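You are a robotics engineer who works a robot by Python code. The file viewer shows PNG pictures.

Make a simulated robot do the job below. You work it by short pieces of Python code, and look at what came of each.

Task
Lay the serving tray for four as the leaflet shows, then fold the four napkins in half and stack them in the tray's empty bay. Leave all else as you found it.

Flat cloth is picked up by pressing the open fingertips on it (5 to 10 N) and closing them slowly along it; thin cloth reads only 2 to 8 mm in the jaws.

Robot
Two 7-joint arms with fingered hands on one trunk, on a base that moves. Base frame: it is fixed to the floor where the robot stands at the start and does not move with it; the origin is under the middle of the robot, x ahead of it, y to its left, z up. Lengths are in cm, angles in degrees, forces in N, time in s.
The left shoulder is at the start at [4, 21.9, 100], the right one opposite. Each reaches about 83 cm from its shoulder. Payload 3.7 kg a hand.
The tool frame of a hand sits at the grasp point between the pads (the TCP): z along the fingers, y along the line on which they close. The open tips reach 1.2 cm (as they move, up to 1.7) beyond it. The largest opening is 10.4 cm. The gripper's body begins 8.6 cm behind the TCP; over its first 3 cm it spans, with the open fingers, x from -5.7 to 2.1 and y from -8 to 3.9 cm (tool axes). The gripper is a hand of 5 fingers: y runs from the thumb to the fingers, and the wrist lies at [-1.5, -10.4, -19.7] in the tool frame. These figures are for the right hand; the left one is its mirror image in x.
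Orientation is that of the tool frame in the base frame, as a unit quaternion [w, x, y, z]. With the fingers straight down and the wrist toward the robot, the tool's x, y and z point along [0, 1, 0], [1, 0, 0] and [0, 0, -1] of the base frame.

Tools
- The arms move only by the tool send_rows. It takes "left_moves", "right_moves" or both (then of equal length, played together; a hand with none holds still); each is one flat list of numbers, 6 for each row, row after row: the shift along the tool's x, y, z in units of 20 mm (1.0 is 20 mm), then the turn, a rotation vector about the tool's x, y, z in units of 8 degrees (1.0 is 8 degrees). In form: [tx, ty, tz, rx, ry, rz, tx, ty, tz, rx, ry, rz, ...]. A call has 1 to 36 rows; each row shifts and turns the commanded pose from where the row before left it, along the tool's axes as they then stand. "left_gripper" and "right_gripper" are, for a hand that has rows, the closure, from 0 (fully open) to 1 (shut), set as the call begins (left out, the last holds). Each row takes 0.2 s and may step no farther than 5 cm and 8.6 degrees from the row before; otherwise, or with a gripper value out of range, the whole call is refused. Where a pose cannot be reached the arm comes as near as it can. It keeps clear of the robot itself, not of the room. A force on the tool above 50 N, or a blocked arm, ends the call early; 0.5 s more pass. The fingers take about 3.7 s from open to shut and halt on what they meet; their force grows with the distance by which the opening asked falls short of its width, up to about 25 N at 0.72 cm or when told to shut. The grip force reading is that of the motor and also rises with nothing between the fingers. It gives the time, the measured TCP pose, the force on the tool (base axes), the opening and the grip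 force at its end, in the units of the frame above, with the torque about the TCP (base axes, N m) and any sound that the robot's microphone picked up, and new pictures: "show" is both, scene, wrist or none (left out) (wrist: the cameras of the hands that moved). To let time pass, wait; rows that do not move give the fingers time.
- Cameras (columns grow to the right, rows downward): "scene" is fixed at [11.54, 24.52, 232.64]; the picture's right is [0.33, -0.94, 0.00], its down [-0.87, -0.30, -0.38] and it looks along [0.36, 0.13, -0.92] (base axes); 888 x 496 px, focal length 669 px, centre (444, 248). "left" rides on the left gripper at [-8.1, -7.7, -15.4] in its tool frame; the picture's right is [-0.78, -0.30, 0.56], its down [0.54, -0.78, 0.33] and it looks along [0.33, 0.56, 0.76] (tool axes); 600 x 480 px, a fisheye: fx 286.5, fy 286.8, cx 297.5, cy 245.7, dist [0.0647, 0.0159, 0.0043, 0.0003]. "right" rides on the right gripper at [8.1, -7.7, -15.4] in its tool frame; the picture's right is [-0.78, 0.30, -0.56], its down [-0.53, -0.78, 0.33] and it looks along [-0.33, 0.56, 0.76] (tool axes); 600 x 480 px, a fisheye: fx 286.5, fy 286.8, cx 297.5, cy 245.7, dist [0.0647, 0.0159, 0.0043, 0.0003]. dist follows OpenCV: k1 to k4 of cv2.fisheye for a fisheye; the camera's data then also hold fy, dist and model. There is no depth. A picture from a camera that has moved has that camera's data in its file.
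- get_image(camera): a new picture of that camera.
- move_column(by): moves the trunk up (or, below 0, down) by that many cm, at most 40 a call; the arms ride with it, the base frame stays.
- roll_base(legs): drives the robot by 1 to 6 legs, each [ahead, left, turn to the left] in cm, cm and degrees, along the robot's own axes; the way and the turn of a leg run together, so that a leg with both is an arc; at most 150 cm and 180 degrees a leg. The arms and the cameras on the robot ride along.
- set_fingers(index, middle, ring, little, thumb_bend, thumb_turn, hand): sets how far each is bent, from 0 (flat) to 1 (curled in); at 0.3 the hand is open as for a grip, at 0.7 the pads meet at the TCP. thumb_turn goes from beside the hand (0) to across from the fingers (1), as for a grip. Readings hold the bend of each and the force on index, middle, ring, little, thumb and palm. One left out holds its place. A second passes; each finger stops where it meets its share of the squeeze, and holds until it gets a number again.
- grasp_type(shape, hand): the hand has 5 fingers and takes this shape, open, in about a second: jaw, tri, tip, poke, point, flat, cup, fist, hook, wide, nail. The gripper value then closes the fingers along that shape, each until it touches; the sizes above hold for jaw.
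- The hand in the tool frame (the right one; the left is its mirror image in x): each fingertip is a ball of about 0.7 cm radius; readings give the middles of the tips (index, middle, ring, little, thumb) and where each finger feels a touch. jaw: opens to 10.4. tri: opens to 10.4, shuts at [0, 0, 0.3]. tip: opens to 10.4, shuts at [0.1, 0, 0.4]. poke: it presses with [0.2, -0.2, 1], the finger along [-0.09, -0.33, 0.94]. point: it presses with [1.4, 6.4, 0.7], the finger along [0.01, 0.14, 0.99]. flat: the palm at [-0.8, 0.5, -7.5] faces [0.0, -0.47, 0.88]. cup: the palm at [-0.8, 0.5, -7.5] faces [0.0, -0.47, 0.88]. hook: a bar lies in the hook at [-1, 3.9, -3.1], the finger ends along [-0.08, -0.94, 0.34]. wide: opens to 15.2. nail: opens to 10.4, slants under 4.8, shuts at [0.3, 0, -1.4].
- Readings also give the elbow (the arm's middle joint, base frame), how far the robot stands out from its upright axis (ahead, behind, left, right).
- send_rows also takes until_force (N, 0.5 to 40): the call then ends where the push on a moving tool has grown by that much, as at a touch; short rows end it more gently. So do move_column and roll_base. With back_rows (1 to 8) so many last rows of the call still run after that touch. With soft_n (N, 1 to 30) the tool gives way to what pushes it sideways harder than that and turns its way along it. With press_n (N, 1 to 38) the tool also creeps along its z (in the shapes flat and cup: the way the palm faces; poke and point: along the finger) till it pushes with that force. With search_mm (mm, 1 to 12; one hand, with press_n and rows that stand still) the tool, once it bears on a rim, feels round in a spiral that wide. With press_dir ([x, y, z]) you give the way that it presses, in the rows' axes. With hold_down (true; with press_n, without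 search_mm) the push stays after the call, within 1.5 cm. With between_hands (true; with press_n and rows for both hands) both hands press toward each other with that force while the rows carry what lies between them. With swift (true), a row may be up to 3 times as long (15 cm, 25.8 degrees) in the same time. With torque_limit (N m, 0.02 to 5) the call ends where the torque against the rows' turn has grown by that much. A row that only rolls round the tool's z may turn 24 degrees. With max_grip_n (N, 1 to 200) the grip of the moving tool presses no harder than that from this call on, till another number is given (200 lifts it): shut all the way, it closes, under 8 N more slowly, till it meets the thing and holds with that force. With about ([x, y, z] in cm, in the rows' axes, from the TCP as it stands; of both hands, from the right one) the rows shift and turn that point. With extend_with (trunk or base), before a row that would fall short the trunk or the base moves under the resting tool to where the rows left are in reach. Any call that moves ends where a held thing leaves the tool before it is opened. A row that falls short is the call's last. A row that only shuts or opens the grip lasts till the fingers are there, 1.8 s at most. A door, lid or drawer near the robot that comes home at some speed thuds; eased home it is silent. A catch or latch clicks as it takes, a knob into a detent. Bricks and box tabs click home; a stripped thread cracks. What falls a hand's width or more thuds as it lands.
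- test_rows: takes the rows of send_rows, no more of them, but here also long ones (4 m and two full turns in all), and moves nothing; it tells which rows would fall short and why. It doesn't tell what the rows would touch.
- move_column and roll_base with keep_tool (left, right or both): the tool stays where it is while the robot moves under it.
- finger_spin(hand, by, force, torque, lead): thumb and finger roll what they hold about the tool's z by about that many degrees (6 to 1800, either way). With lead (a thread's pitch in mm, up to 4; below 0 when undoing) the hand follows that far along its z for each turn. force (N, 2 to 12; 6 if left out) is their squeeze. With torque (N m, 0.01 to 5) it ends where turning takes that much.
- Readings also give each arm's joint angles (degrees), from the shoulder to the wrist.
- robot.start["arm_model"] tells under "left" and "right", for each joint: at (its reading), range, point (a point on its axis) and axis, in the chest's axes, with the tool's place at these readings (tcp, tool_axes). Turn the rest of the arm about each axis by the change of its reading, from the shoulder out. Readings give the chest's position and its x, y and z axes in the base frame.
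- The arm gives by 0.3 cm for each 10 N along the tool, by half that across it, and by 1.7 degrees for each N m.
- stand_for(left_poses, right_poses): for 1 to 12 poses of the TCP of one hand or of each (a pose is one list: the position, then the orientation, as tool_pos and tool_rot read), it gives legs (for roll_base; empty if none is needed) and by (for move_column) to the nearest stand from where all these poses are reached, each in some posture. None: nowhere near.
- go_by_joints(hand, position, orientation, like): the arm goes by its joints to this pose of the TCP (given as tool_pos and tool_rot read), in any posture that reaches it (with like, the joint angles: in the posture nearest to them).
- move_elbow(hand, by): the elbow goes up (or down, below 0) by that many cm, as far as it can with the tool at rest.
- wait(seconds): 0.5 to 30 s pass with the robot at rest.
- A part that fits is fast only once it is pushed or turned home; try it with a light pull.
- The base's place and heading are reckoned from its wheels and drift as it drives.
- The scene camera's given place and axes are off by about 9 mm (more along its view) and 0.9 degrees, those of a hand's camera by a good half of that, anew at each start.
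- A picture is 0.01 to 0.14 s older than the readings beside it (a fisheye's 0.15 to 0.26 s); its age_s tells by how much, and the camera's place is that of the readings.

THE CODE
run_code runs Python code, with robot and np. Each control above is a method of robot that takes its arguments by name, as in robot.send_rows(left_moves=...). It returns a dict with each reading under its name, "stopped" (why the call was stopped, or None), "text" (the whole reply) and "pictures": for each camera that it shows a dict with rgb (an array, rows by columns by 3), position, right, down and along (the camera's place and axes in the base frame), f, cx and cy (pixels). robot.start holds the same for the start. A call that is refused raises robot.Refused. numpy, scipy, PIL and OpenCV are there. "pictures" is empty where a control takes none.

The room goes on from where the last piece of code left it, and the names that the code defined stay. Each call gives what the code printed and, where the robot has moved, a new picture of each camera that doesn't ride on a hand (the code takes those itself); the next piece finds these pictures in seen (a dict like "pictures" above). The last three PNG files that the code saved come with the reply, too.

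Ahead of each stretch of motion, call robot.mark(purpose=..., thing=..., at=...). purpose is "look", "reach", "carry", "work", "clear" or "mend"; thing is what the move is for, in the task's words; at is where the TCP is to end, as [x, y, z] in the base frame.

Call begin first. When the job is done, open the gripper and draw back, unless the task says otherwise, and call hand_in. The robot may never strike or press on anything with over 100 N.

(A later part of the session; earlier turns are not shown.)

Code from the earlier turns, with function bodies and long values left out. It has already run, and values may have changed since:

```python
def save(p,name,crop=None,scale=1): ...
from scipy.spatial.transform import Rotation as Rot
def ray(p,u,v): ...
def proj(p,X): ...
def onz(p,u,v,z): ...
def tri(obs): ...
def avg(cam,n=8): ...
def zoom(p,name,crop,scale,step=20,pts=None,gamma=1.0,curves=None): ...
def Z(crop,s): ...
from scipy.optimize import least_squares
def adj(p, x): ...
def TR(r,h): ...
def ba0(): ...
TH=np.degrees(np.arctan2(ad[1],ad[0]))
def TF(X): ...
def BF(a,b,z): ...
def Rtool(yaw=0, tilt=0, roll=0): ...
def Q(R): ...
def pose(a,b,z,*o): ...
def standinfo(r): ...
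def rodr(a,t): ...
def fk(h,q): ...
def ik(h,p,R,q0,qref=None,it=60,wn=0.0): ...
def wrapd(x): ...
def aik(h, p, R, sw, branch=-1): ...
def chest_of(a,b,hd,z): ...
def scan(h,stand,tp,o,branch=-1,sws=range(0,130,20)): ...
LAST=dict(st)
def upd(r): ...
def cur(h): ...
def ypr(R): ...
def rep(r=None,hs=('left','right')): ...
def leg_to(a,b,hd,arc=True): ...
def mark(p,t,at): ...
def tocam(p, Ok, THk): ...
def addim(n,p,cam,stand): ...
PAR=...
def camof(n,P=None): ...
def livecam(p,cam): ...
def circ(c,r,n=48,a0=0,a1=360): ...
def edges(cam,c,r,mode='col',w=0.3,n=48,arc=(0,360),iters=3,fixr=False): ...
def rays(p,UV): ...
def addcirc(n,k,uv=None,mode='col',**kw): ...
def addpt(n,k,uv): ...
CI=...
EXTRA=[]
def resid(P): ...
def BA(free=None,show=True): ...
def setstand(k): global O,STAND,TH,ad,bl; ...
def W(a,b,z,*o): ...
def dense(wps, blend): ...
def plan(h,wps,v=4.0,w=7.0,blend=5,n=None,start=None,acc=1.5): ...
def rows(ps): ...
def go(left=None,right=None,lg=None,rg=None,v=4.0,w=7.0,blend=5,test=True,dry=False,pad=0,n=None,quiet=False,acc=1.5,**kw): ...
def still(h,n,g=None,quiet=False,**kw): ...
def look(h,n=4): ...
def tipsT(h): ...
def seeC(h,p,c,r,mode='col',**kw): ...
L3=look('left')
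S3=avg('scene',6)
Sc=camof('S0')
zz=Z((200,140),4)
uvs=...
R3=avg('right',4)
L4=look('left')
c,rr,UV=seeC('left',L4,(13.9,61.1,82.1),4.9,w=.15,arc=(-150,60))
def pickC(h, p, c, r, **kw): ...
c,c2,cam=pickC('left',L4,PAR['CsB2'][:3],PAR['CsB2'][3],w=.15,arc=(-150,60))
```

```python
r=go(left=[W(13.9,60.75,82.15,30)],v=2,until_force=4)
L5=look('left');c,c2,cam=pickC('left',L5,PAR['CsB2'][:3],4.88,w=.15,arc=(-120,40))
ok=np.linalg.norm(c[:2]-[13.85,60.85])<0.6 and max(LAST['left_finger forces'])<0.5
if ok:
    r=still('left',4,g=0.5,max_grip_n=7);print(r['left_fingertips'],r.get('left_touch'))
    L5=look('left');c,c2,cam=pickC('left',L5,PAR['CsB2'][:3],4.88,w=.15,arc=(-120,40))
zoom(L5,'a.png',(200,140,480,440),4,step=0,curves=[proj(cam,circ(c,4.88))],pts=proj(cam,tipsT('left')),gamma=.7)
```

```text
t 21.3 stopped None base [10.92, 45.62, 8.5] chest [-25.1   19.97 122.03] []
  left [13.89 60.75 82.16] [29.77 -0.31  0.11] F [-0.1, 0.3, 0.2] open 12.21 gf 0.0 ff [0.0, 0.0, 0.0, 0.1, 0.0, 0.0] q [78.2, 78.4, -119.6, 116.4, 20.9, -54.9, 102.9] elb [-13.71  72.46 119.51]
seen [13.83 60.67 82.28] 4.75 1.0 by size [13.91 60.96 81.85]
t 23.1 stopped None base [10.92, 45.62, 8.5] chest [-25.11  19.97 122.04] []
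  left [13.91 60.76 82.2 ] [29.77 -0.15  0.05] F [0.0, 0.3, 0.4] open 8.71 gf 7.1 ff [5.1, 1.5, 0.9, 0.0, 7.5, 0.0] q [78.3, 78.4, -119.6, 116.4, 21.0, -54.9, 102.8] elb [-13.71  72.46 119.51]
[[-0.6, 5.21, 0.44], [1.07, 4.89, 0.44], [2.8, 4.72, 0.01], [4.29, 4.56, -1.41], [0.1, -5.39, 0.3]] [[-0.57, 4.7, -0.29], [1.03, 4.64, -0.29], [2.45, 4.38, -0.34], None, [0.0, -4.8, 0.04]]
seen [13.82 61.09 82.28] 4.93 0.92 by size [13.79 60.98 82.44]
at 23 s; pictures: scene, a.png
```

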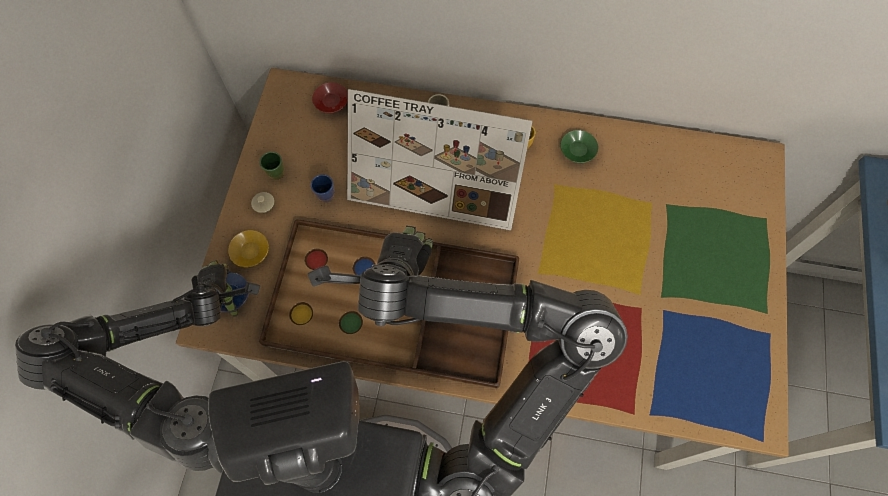

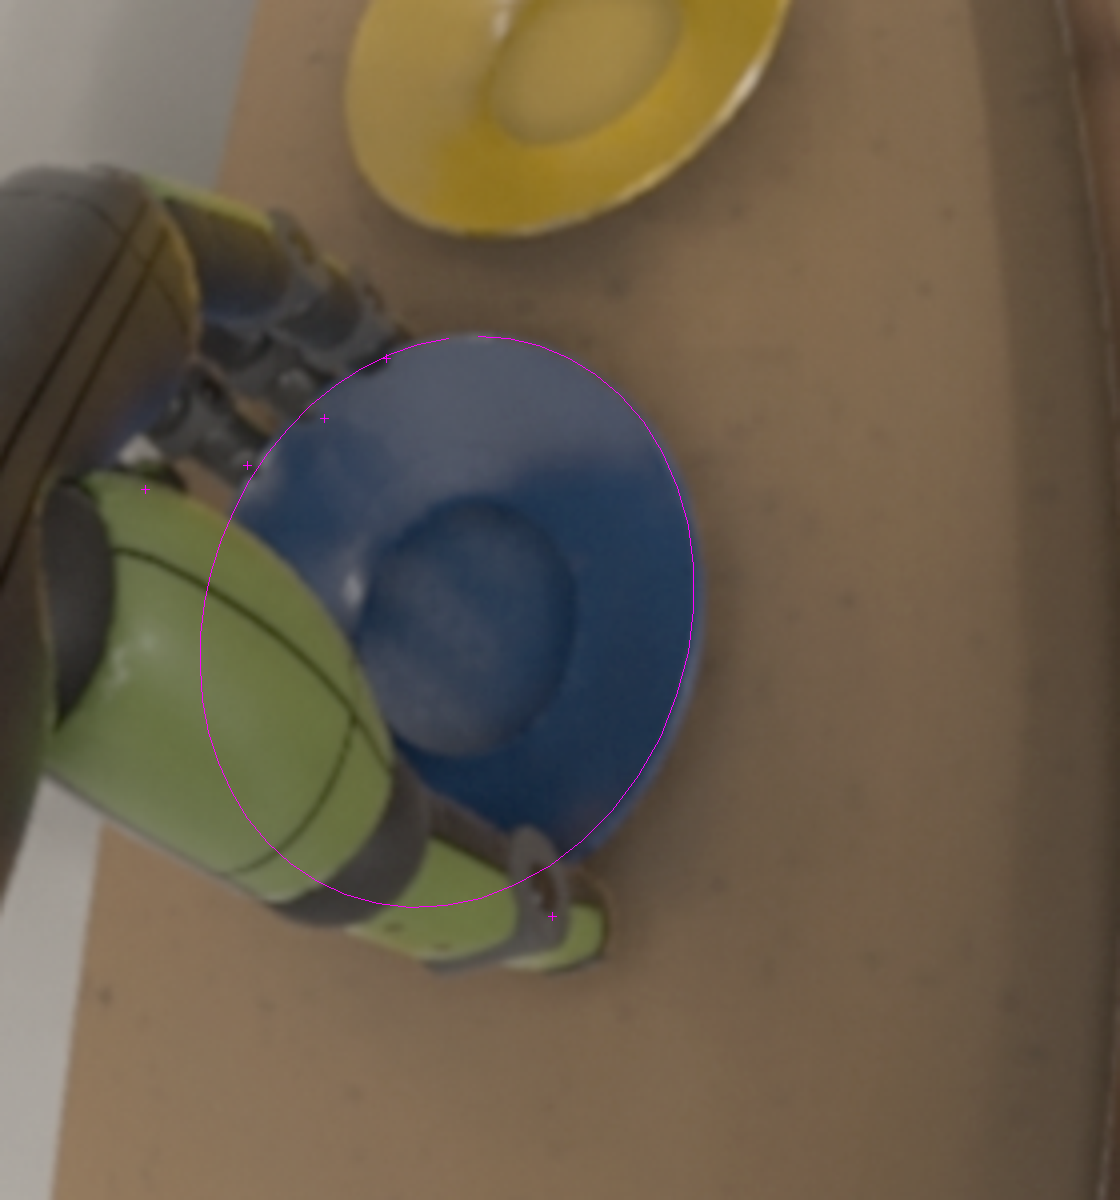

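```python
mark('carry','blue saucer',(25.8,30.5,82.8))
r=go(left=[W(13.9,60.75,89,30),W(25.8,30.4,89,5),W(25.8,30.4,86.0,5)],blend=[5,3],v=3.5);print(r.get('left_touch'))
L6=look('left');cam=livecam(L6,'L');p,R=cur('left');P=TF(p)
c,c2,cam=pickC('left',L6,P+[0,.3,.15],4.88,w=.15,arc=(-150,15))
zoom(L6,'a.png',(0,0,600,480),2,step=0,curves=[proj(cam,circ(c,4.88))]+[proj(cam,circ(PAR['C'+k][:3],PAR['C'+k][3])) for k in CI if k!='sB'],pts=proj(cam,tipsT('left')),gamma=.7)
```

```text
t 26.3 stopped None base [10.92, 45.62, 8.5] chest [-25.    19.88 121.88] []
  left [25.72 30.35 85.8 ] [ 4.79 -0.14  0.18] F [0.1, 0.1, -0.6] open 8.71 gf 6.8 ff [4.6, 1.2, 1.7, 0.0, 7.5, 0.0] q [80.7, 31.3, -109.1, 102.8, 36.2, -67.5, 95.5] elb [  6.22  56.63 116.81]
[[-0.47, 4.72, -0.28], [1.02, 4.77, -0.27], [2.43, 4.39, -0.34], None, [0.03, -4.83, -0.02]]
seen [25.71 30.77 85.95] 4.97 0.92 by size [25.58 30.61 86.24]
at 26 s; pictures: scene, a.png
```

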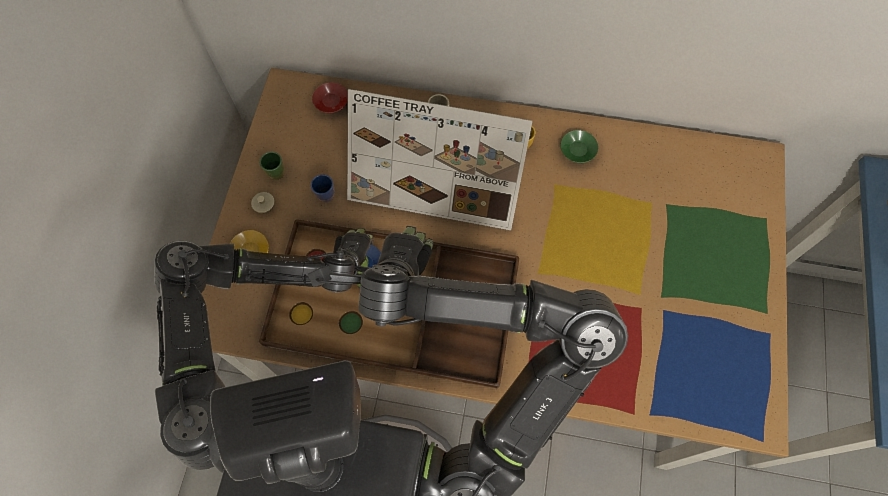

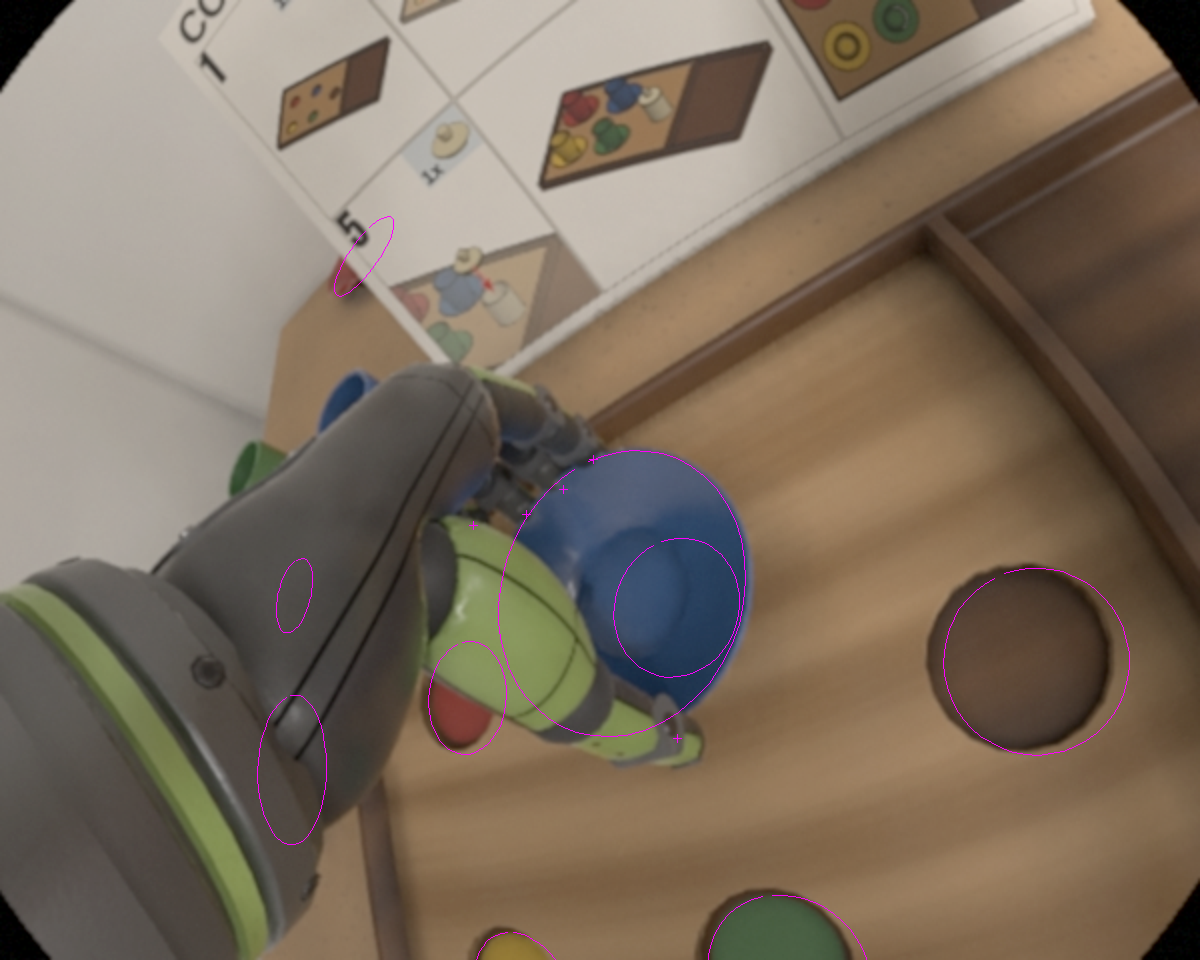

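```python
def offs(h,p,specs,w=.3):
    cam=livecam(p,h[0].upper()); D=[]
    for k,arc in specs.items():
        C=PAR['C'+k]; UV,cc,rr,g=edges(cam,C[:3],C[3],'well',w=w,arc=arc,fixr=(arc!=(0,360))); print(k,cc-C[:3],round(rr-C[3],2),round(g,2),len(UV)); D.append(cc-C[:3])
    return np.array(D)
D=offs('left',L6,dict(wS=(0,360),wG=(-80,70),wR=(130,250),wY=(-60,30)))
```

```text
wS [0.33 0.41 0.  ] 0.04 1.0 48
wG [0.32 0.39 0.  ] 0.0 1.0 48
wR [0.31 0.56 0.  ] 0.0 0.98 47
wY [0.26 0.37 0.  ] 0.0 1.0 47
at 26 s; pictures: none, as the robot has not moved
```

```python
r=go(left=[W(26.1,30.64,84.3,5),W(26.1,30.64,82.2,5)],v=1.0,blend=1,until_force=2.5);print(r.get('left_touch'),r['left_torque'])
```

```text
t 28.4 stopped stopped in row 4 (left hand): the force on the tool changed by as much as was asked; the commanded pose now lies on the row's line, as far along as the tool got base [10.92, 45.62, 8.5] chest [-25.01  19.83 121.98] []
  left [26.16 30.55 82.82] [ 4.79 -0.14  0.18] F [0.1, 0.4, 1.3] open 8.71 gf 7.5 ff [4.7, 1.4, 1.6, 0.0, 7.7, 0.0] q [77.6, 30.0, -110.6, 98.5, 33.2, -64.3, 96.6] elb [  6.24  56.02 115.3 ]
[[-0.52, 4.71, -0.47], [1.02, 4.71, -0.39], [2.59, 4.32, -0.46], None, [0.06, -4.82, 0.01]] [-0.07, 0.05, -0.04]
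at 28 s; pictures: scene
```

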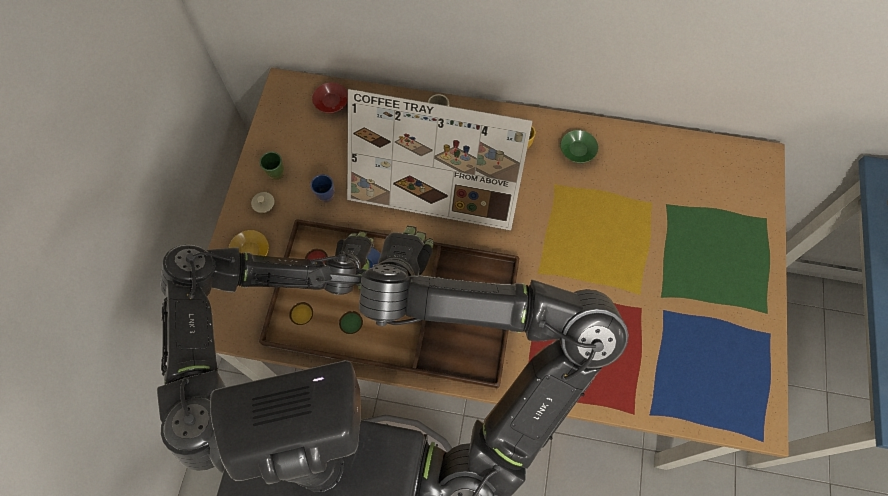

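```python
mark('clear','blue saucer',(26.1,30.6,88))
r=still('left',1,g=0.27);print(r['left_fingertips'])
mark('reach','yellow saucer',(25.5,59.5,82.2))
r=go(left=[W(26.15,30.55,89,5),W(25.5,59.4,89,10),W(25.5,59.4,86.3,10)],blend=[3.5,3],lg=0.2)
L7=look('left');c,c2,cam=pickC('left',L7,PAR['CsY'][:3],4.9,w=.2,arc=(-170,40))
zoom(L7,'a.png',(0,0,600,480),2,step=0,curves=[proj(cam,circ(c,4.88))]+[proj(cam,circ(PAR['C'+k][:3],PAR['C'+k][3])) for k in CI if k!='sB'],pts=proj(cam,tipsT('left')),gamma=.7)
R7=avg('right',4);cam=camof('R1');zoom(R7,'b.png',(40,150,220,330),6,curves=[proj(cam,circ(np.r_[PAR['CwB'][:2],PAR['CsB'][2]+.55],4.88))])
```

```text
t 29.7 stopped None base [10.92, 45.62, 8.5] chest [-25.    19.83 121.98] []
  left [26.15 30.57 82.77] [ 4.79 -0.14  0.18] F [0.0, 0.1, 0.1] open 10.88 gf 0.0 ff [0.0, 0.1, 0.0, 0.1, 0.0, 0.0] q [77.6, 30.0, -110.6, 98.6, 33.1, -64.3, 96.7] elb [  6.21  56.01 115.21]
[[-0.58, 5.95, 0.25], [1.06, 6.28, 0.22], [2.8, 6.26, -0.08], [4.25, 6.1, -2.1], [0.06, -6.28, -0.06]]
t 32.6 stopped None base [10.92, 45.62, 8.5] chest [-25.03  19.97 121.82] []
  left [25.28 59.49 86.24] [10.27  0.01 -0.41] F [0.0, 0.1, 0.2] open 11.79 gf 0.0 ff [0.0, 0.0, 0.0, 0.1, 0.0, 0.0] q [86.0, 69.2, -115.0, 98.7, 44.6, -39.0, 67.6] elb [ -8.47  70.8  120.11]
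seen [25.25 59.48 82.31] 4.93 1.0 by size [25.21 59.43 82.43]
at 33 s; pictures: scene, a.png, b.png
```

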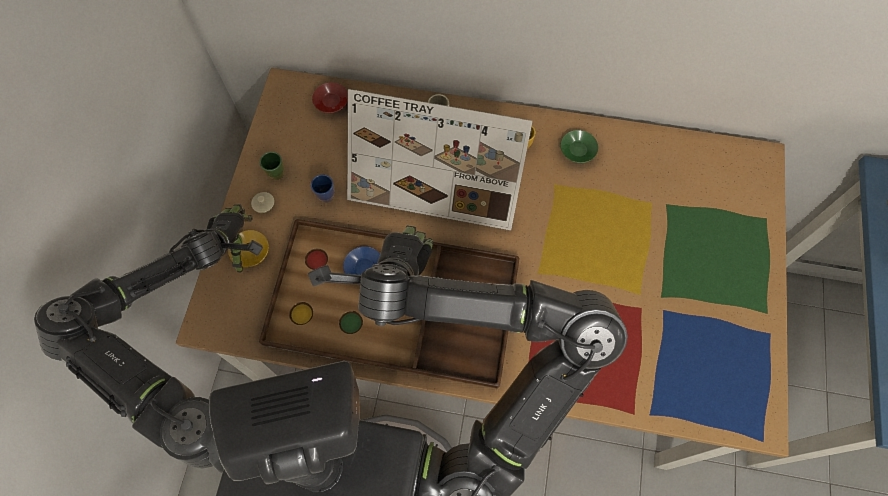

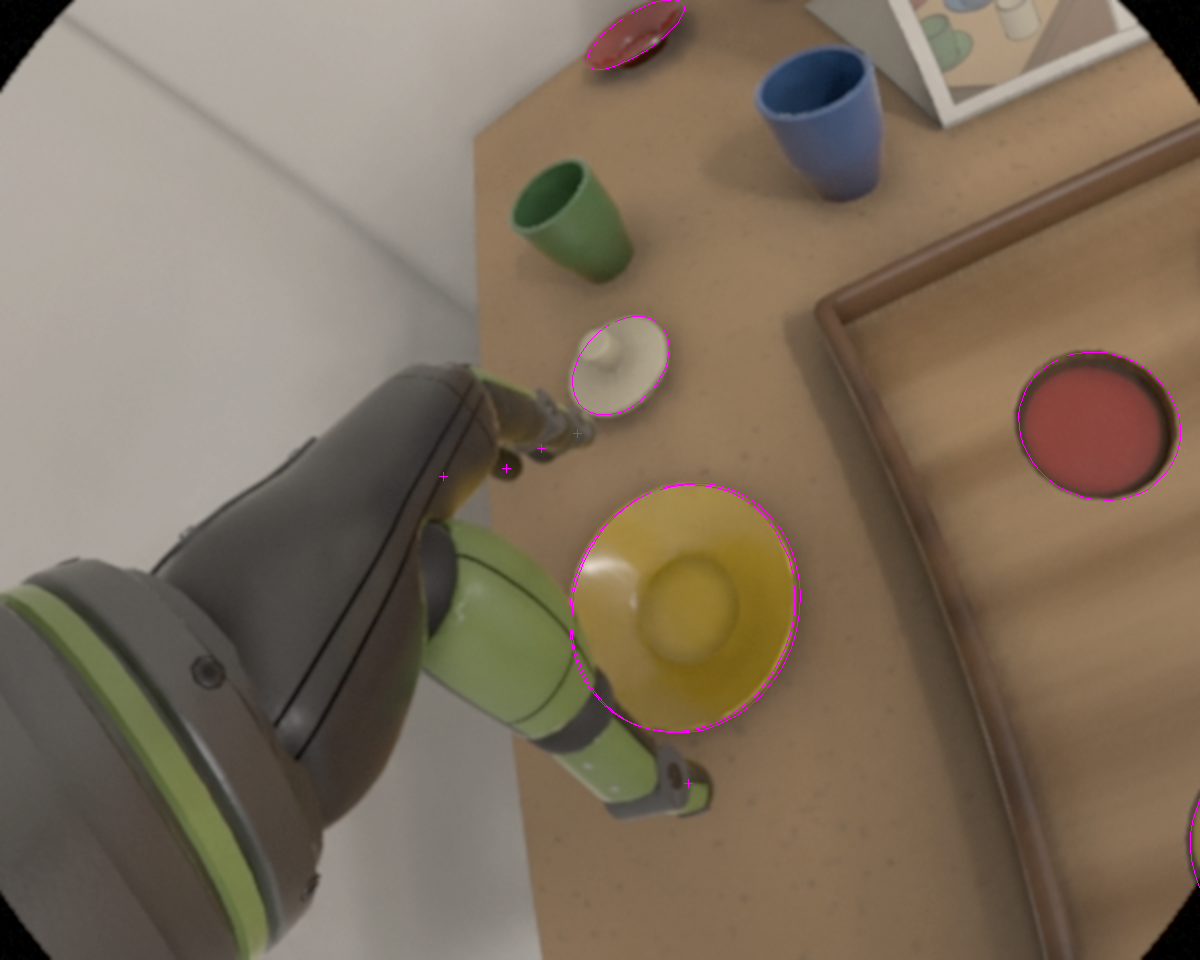

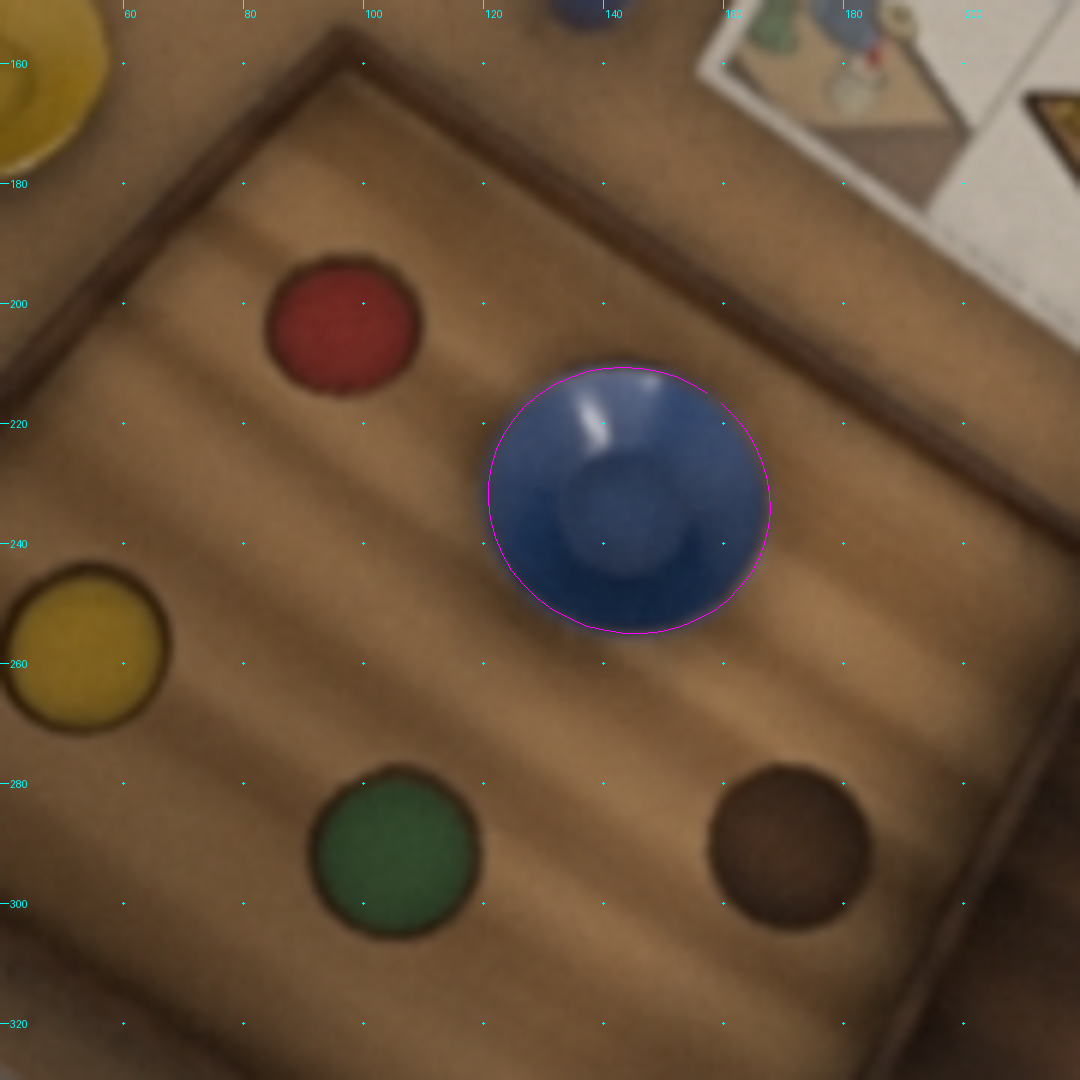

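```python
print(LAST['left_fingertips'])
r=go(left=[W(25.3,59.25,82.2,10)],v=2,until_force=4)
p=look('left');c,c2,cam=pickC('left',p,(25.25,59.45,82.3),4.88,w=.15,arc=(-150,20))
ok=np.linalg.norm(c[:2]-[25.25,59.45])<0.6 and max(LAST['left_finger forces'])<0.5
if ok:
    r=still('left',1,g=0.5,max_grip_n=7);print(r['left_fingertips'],r.get('left_touch'))
    if r['left_grasp_force']<5: r=still('left',2)
    if r['left_grasp_force']>5 and r['left_opening']>8.2:
        mark('carry','yellow saucer',(12,42.6,82.8))
        r=go(left=[W(25.3,59.25,88.5,10),W(12.1,42.7,88.5,-15),W(12.1,42.7,86,-15)],blend=[4,2.5],v=3.5);print(r.get('left_touch'))
L8=look('left');p,R=cur('left');P=TF(p)
c,c2,cam=pickC('left',L8,P+[0,.3,.15],4.88,w=.15,arc=(-170,-5))
zoom(L8,'a.png',(0,0,600,480),2,step=0,curves=[proj(cam,circ(c,4.88))]+[proj(cam,circ(PAR['C'+k][:3],PAR['C'+k][3])) for k in CI if k[0]=='w'],pts=proj(cam,tipsT('left')),gamma=.7)
```

```text
[[-0.57, 6.36, 0.0], [1.13, 6.81, -0.06], [2.82, 6.83, -0.35], [4.3, 6.47, -2.54], [-0.05, -6.83, -0.3]]
t 34.7 stopped None base [10.92, 45.62, 8.5] chest [-25.03  19.97 121.82] []
  left [25.32 59.3  82.12] [10.27  0.03  0.16] F [-0.1, 0.1, 0.3] open 11.79 gf 0.0 ff [0.1, 0.0, 0.0, 0.0, 0.1, 0.0] q [79.2, 65.8, -114.0, 94.4, 38.0, -36.0, 73.6] elb [ -7.12  69.88 118.3 ]
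seen [25.36 59.61 82.3 ] 4.95 1.0 by size [25.27 59.47 82.53]
t 36.1 stopped None base [10.92, 45.62, 8.5] chest [-25.04  19.98 121.82] []
  left [25.33 59.27 82.23] [10.27 -0.13  0.19] F [-0.3, 0.3, 1.1] open 9.03 gf 7.1 ff [6.0, 0.0, 0.5, 0.0, 6.2, 0.0] q [79.4, 65.8, -114.0, 94.5, 38.2, -36.1, 73.4] elb [ -7.08  69.95 118.4 ]
[[-0.59, 4.79, 0.4], [1.13, 5.07, 0.39], [2.8, 4.58, 0.03], [4.19, 4.62, -1.45], [-0.01, -5.74, 0.27]] [[-0.44, 4.52, -0.44], None, [2.65, 4.2, -0.36], None, [0.07, -4.97, 0.04]]
t 37.3 stopped stopped in row 4 (left hand): the held thing left the tool; the commanded pose is now the measured one base [10.92, 45.62, 8.5] chest [-25.03  19.97 122.  ] []
  left [23.26 56.78 88.19] [ 6.1   0.32 -0.04] F [0.1, 0.1, 0.1] open 7.7 gf 0.1 ff [0.0, 0.0, 0.1, 0.0, 0.0, 0.0] q [88.0, 71.8, -114.8, 106.9, 42.8, -42.4, 66.9] elb [ -9.82  71.28 120.81]
None
seen [23.15 58.17 88.34] 5.26 0.44 by size [22.64 57.47 89.47]
at 37 s; pictures: scene, a.png
```

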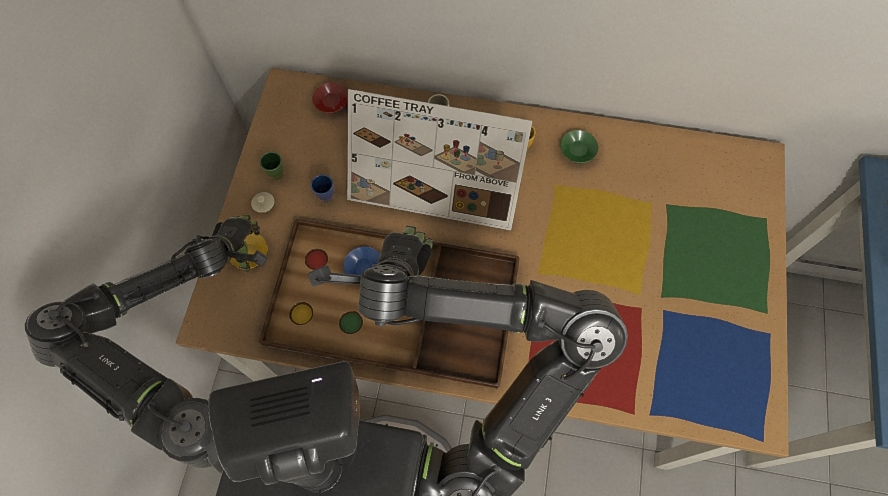

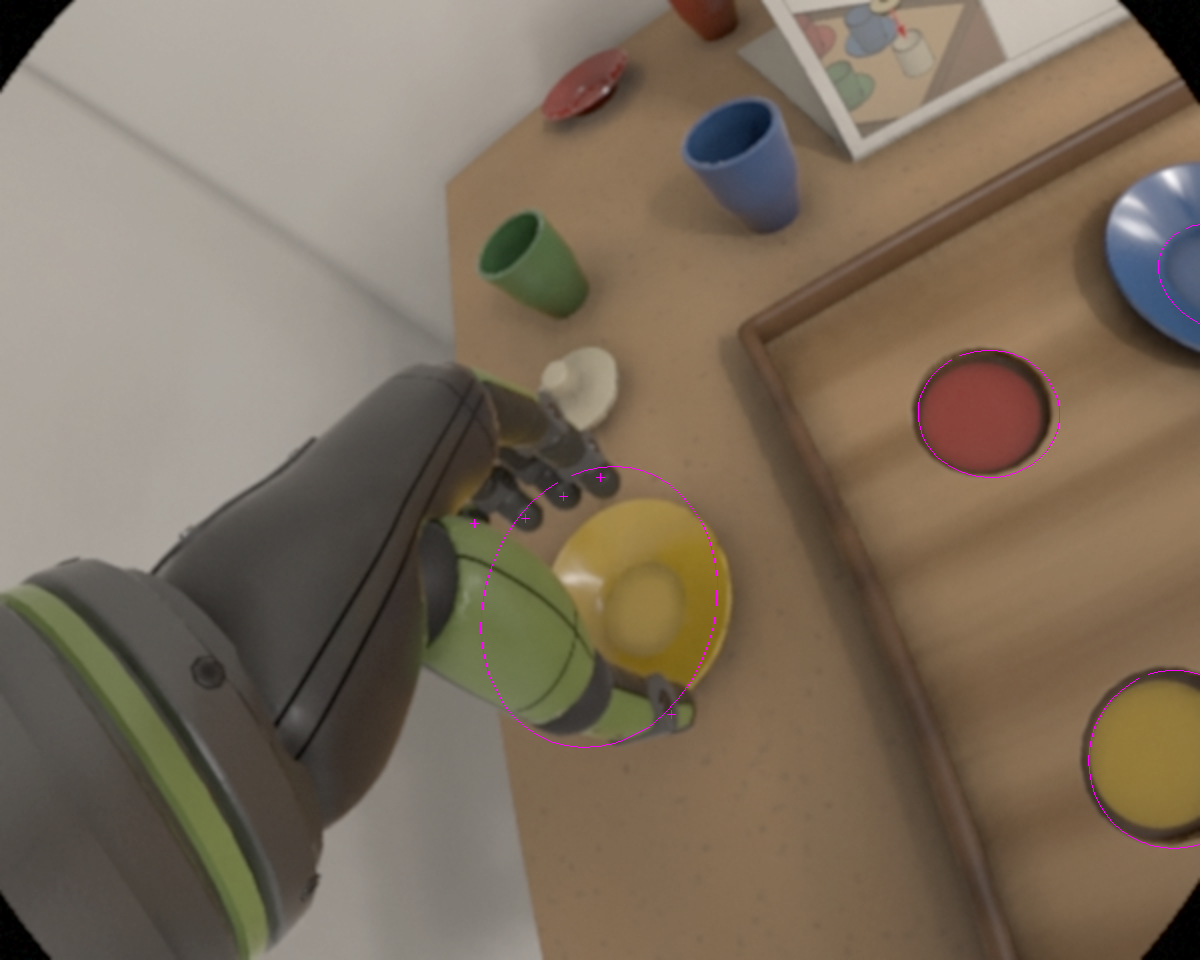

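```python
print(LAST['left_fingertips'],LAST['left_bend']);print(r['text'][:400])
cam=livecam(L8,'L');c0=onz(cam,640/2,600/2,82.3);print(c0)
c,c2,cam=pickC('left',L8,(24.4,58.5,82.3),4.88,w=.25,arc=(-140,60))
zoom(L8,'a.png',(240,200,420,400),5,step=0,curves=[proj(cam,circ(c,4.9))],gamma=.7)
```

```text
[[-0.56, 4.38, 0.49], [1.09, 4.55, 0.38], [2.8, 4.49, 0.01], [4.24, 4.65, -1.39], [-0.04, -4.65, 0.26]] [0.41, 0.41, 0.41, 0.41, 0.4, 0.99]
time: 37.3
left_tool_pos: [53.64, 89.41, 88.19]
left_tool_rot: [0.002, 0.613, 0.79, 0.002]
left_wrist_force: [0.1, 0.1, 0.1]
left_torque: [-0.01, 0.04, -0.02]
left_opening: 7.7
left_grasp_force: 0.1
left_shape: wide
left_bend: [0.41, 0.41, 0.41, 0.41, 0.4, 0.99]
left_finger forces: [0.0, 0.0, 0.1, 0.0, 0.0, 0.0]
left_fingertips: [[-0.56, 4.38, 0.49], [1.09, 4.55, 0.38], [2.8, 4.49, 0.01], [4.24, 4
[24.69 59.   82.3 ]
seen [24.84 59.68 82.3 ] 4.94 0.94 by size [24.74 59.54 82.56]
at 37 s; pictures: a.png
```

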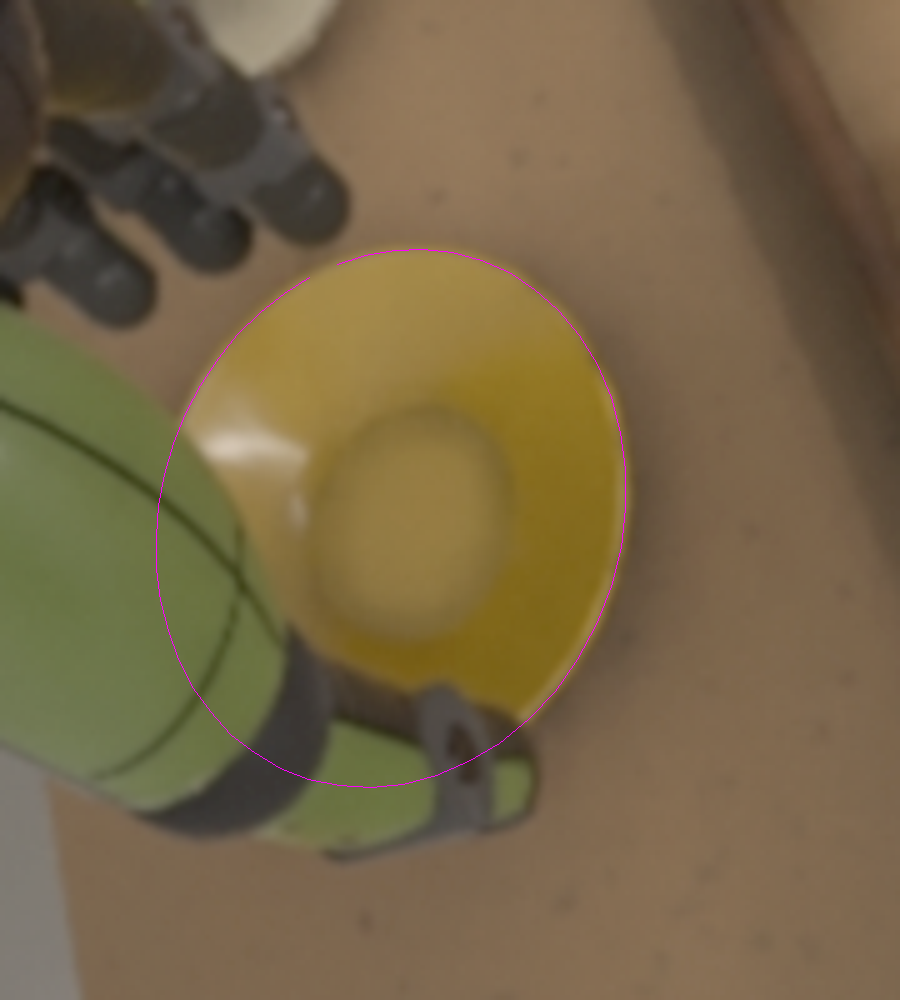

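```python
mark('mend','yellow saucer',(24.8,59.4,82))
r=go(left=[W(24.75,59.35,87,10,2),W(24.75,59.35,85,10,2)],lg=0.18,blend=1.5,v=1.0);print(r['left_fingertips'])
if r['left_opening']>11.6:
    r=go(left=[W(24.75,59.35,82.0,10,2)],v=2,until_force=4)
    p=look('left');c,c2,cam=pickC('left',p,(24.8,59.55,82.3),4.88,w=.15,arc=(-150,20))
    ok=np.linalg.norm(c[:2]-[24.8,59.55])<0.6 and max(LAST['left_finger forces'])<0.5
    if ok:
        r=still('left',4,g=0.55,max_grip_n=10);print(r['left_fingertips'],r.get('left_touch'))
p=look('left');cam=livecam(p,'L');zoom(p,'a.png',(200,140,480,440),4,step=0,pts=proj(cam,tipsT('left')),gamma=.7)
```

```text
t 39.0 stopped None base [10.92, 45.62, 8.5] chest [-25.04  19.98 122.01] []
  left [24.73 59.3  85.03] [ 9.63  2.13 -0.01] F [0.0, 0.1, 0.2] open 11.9 gf 0.0 ff [0.0, 0.0, 0.0, 0.0, 0.0, 0.0] q [82.0, 69.7, -113.7, 99.9, 36.5, -37.8, 73.4] elb [ -8.9   70.84 119.52]
[[-0.63, 6.8, -0.11], [1.08, 6.98, -0.18], [2.81, 6.96, -0.58], [4.17, 6.33, -2.21], [0.08, -7.03, -0.43]]
t 40.6 stopped None base [10.92, 45.62, 8.5] chest [-25.03  19.98 122.  ] []
  left [24.77 59.42 81.96] [10.11  2.04 -0.08] F [0.3, -0.1, 0.3] open 11.9 gf 0.2 ff [0.0, 0.0, 0.0, 0.1, 0.0, 0.1] q [76.8, 67.3, -112.7, 96.1, 31.5, -35.4, 78.3] elb [ -7.95  70.3  118.09]
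seen [24.72 59.66 82.3 ] 4.89 1.0 by size [24.7  59.64 82.34]
t 42.4 stopped None base [10.92, 45.62, 8.5] chest [-25.06  19.95 122.01] []
  left [24.75 59.37 82.05] [10.11  2.04 -0.08] F [-0.1, -0.4, 2.1] open 9.06 gf 10.0 ff [7.6, 0.9, 1.8, 0.0, 10.5, 0.0] q [76.9, 67.3, -112.7, 96.2, 31.8, -35.5, 78.0] elb [ -7.96  70.31 118.2 ]
[[-0.61, 4.54, 0.38], [1.17, 4.4, 0.42], [2.74, 4.29, -0.01], [4.3, 4.15, -1.21], [0.03, -5.83, 0.24]] [[-0.63, 4.36, -0.52], [0.98, 4.45, -0.46], [2.46, 3.97, -0.52], None, [0.04, -5.11, -0.3]]
at 42 s; pictures: scene, a.png
```

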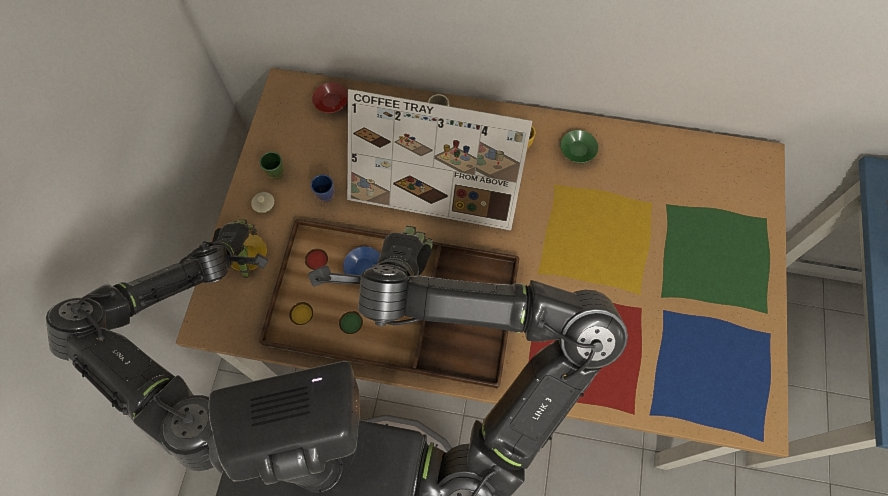

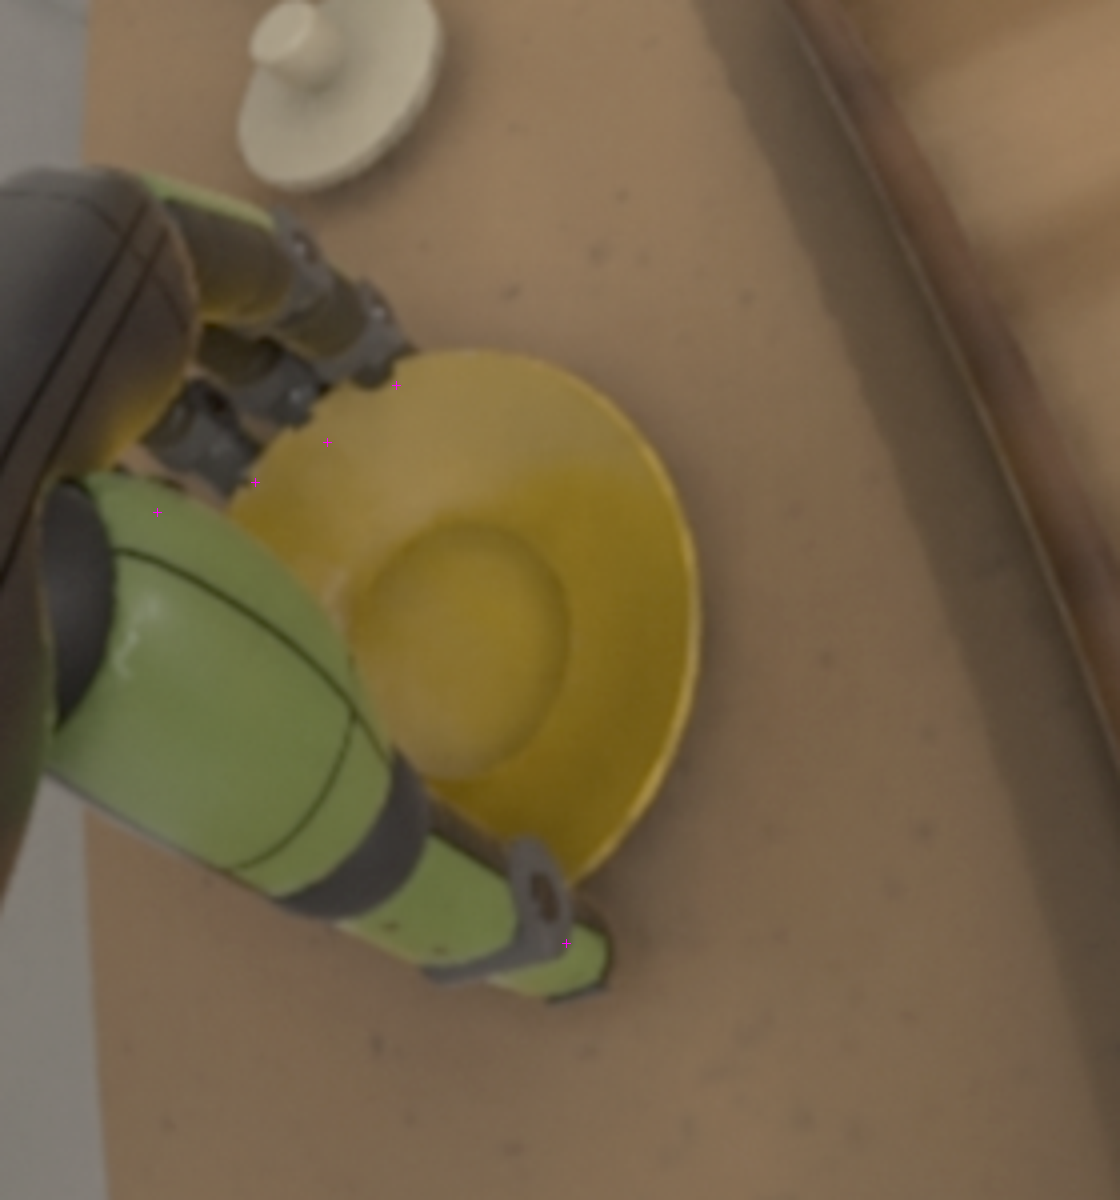

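```python
mark('carry','yellow saucer',(12,42.6,82.8))
r=go(left=[W(24.75,59.37,88,10,2),W(12.3,42.7,88,-15,2),W(12.3,42.7,85.8,-15,2)],blend=[3,2],v=3,acc=0.6);print(r.get('left_touch'))
L8=look('left');p,R=cur('left');P=TF(p)
c,c2,cam=pickC('left',L8,P+[-.3,.3,.4],4.88,w=.15,arc=(-170,-5))
zoom(L8,'a.png',(0,0,600,480),2,step=0,curves=[proj(cam,circ(c,4.88))]+[proj(cam,circ(PAR['C'+k][:3],PAR['C'+k][3])) for k in CI if k[0]=='w'],pts=proj(cam,tipsT('left')),gamma=.7)
```

```text
t 45.5 stopped None base [10.92, 45.62, 8.5] chest [-25.1   19.94 122.09] []
  left [12.38 42.66 85.73] [-14.93   1.62   0.09] F [0.2, 0.1, -0.7] open 8.26 gf 10.6 ff [8.3, 0.5, 1.7, 0.1, 9.7, 0.0] q [76.7, 69.1, -115.8, 130.7, 16.8, -49.3, 78.4] elb [ -8.91  70.75 118.3 ]
[[-0.42, 4.28, -0.65], [0.98, 4.42, -0.69], [2.47, 4.02, -0.58], None, [0.05, -5.04, -0.36]]
seen [12.13 43.42 86.13] 5.15 0.92 by size [11.62 43.12 86.91]
at 46 s; pictures: scene, a.png
```

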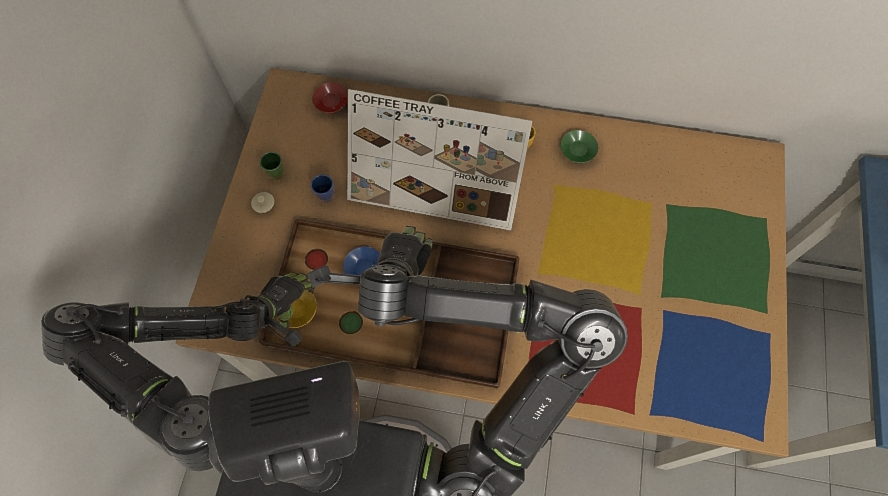

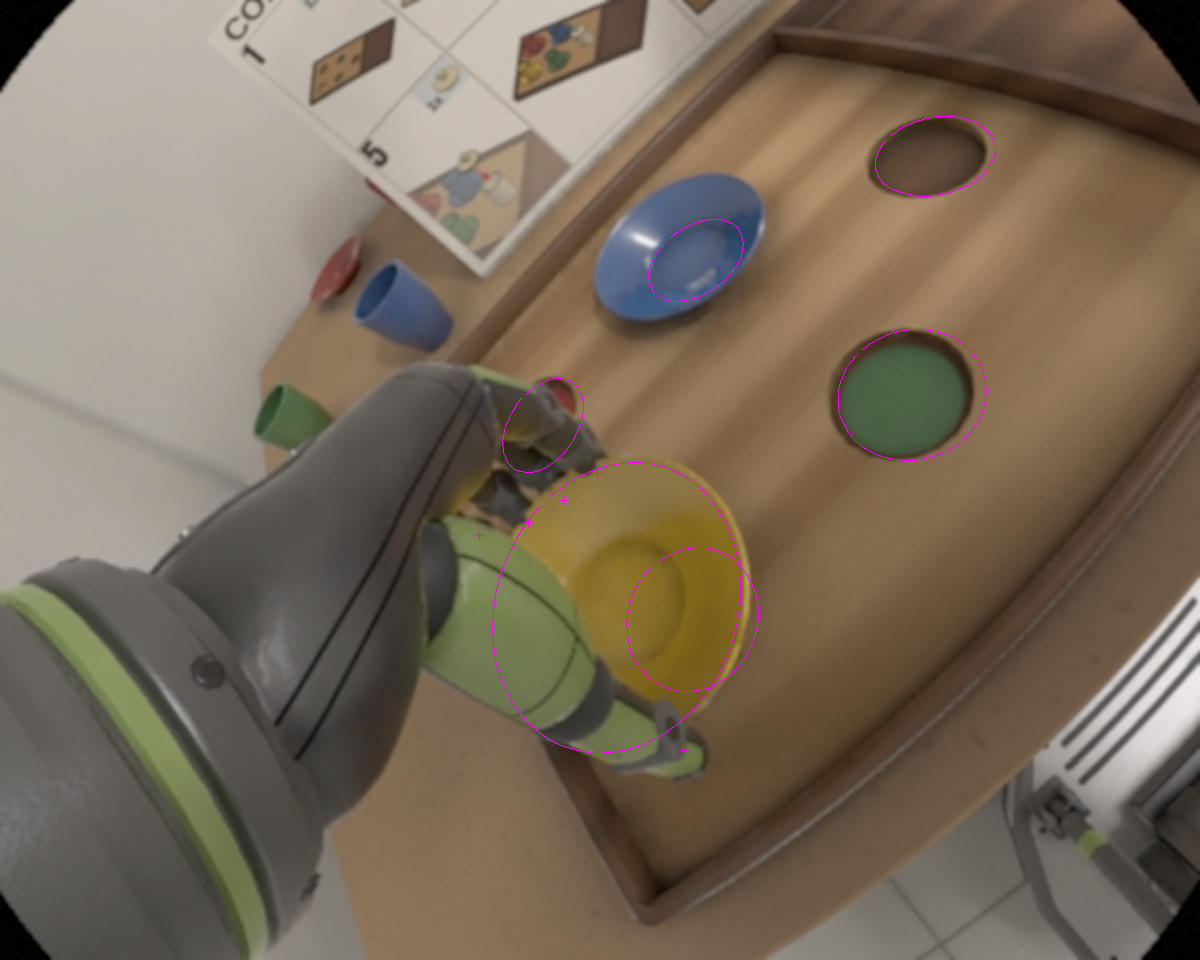

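```python
D=offs('left',L8,dict(wS=(0,360),wG=(0,360)))
def held_by_touch(h):
    T=np.array([t for t in LAST[h+'_touch'] if t is not None])
    so=least_squares(lambda x:np.r_[np.hypot(T[:,0]-x[0],T[:,1]-x[1])-x[2],0.3*(x[2]-4.75)],[0,0,4.8]); return np.array([so.x[0],so.x[1],(T[:-1,2].mean()+T[-1,2])/2]),so.x[2]
ct,rr=held_by_touch('left');print(ct,rr)
def tcp_for(target,ct,*o):
    Rz=Rot.from_euler('z',-TH,degrees=True).as_matrix(); return np.array(target)-Rz@Rtool(*o)@ct
p,R=cur('left');print('by touch',TF(p+R@ct))
tg=PAR['CwY'][:3]+D[1]; o=(-15,-1,0)
P=tcp_for([tg[0],tg[1],82.9],ct,*o);print(tg,P)
r=go(left=[W(P[0],P[1],84.2,*o),W(P[0],P[1],81.9,*o)],v=1.0,blend=1,until_force=2.5);print(r.get('left_touch'),r['left_torque'])
```

```text
wS [0.33 0.26 0.  ] 0.03 1.0 48
wG [0.35 0.24 0.  ] 0.0 1.0 48
[ 0.62 -0.33 -0.5 ] 4.741611064722211
by touch [12.21 43.35 86.22]
[12.08 42.82 81.38] [12.23 42.14 82.39]
t 46.4 stopped stopped in row 2 (left hand): the held thing left the tool; the commanded pose is now the measured one base [10.92, 45.62, 8.5] chest [-25.08  19.92 122.08] []
  left [12.31 42.28 84.47] [-14.93  -0.17   0.15] F [0.4, 0.0, 0.2] open 6.96 gf 9.7 ff [0.5, 0.0, 0.0, 0.1, 0.1, 0.0] q [75.8, 66.8, -115.9, 128.9, 18.1, -49.7, 78.4] elb [ -7.85  70.19 117.82]
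[[-0.39, 3.27, -0.88], None, None, None, None] [-0.04, -0.01, -0.03]
at 46 s; pictures: scene
```

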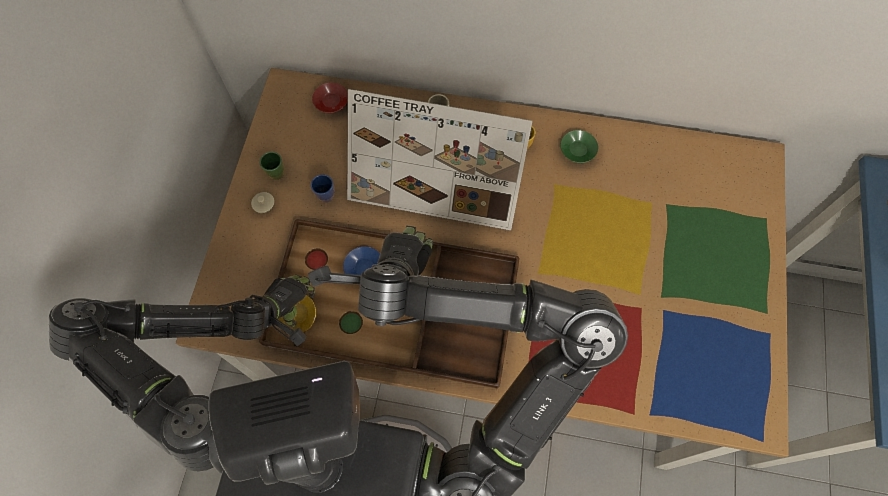

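```python
print(r['text'][:1000])
L9=look('left');cam=livecam(L9,'L');zoom(L9,'a.png',(200,140,480,440),4,step=0,pts=proj(cam,tipsT('left')),gamma=.7,curves=[proj(cam,circ(tg,2.83))])
R9=avg('right',6);cam=camof('R1');zoom(R9,'b.png',(0,190,130,330),8,gamma=.7,curves=[proj(cam,circ(np.r_[PAR['CwY'][:2],PAR['CsB'][2]+.55],4.88))])
S9=avg('scene',6);zoom(S9,'c.png',(250,260,370,370),8,gamma=.7,curves=[proj(camof('S0'),circ(np.r_[PAR['CwY'][:2],PAR['CsB'][2]+.55],4.88))])
print(tipsT('left'))
```

```text
time: 46.4
left_tool_pos: [44.89, 73.48, 84.47]
left_tool_rot: [-0.002, 0.747, 0.665, 0.0]
left_wrist_force: [0.4, 0.0, 0.2]
left_torque: [-0.04, -0.01, -0.03]
left_opening: 6.96
left_grasp_force: 9.7
left_shape: wide
left_bend: [0.5, 0.46, 0.46, 0.46, 0.4, 0.99]
left_finger forces: [0.5, 0.0, 0.0, 0.1, 0.1, 0.0]
left_fingertips: [[-0.62, 3.29, 0.4], [1.03, 3.87, 0.35], [2.6, 3.88, 0.0], [4.13, 4.09, -1.23], [-0.09, -3.59, 0.54]]
left_touch: [[-0.39, 3.27, -0.88], -, -, -, -]
left_joint angles: [75.8, 66.8, -115.9, 128.9, 18.1, -49.7, 78.4]
left_elbow: [20.92, 98.2, 117.82]
right_tool_pos: [47.05, 46.63, 124.37]
right_tool_rot: [0.001, 0.654, 0.756, -0.003]
right_wrist_force: [0.0, 0.0, 0.0]
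right_torque: [0.0, -0.01, 0.01]
right_opening: 10.36
right_grasp_force: 0.0
right_shape: jaw
right_bend: [0.3, 0.3, 0.3, 0.3, 0.3, 0.97]
right_finger forces: [0.1, 0.0, 0.0, 0.1, 0.1, 0.1]
right_fingertips: [[0.62, 5.77, 0.34], [-1.08, 5.91, 0.42], [-2.77, 5.85, -0.03], [-4.26, 5.63, -1.86], [-0.1
[[15.33 40.83 84.06]
 [16.31 42.28 84.11]
 [16.73 43.79 84.47]
 [17.33 45.21 85.7 ]
 [ 8.81 43.12 83.94]]
at 47 s; pictures: a.png, b.png, c.png
```

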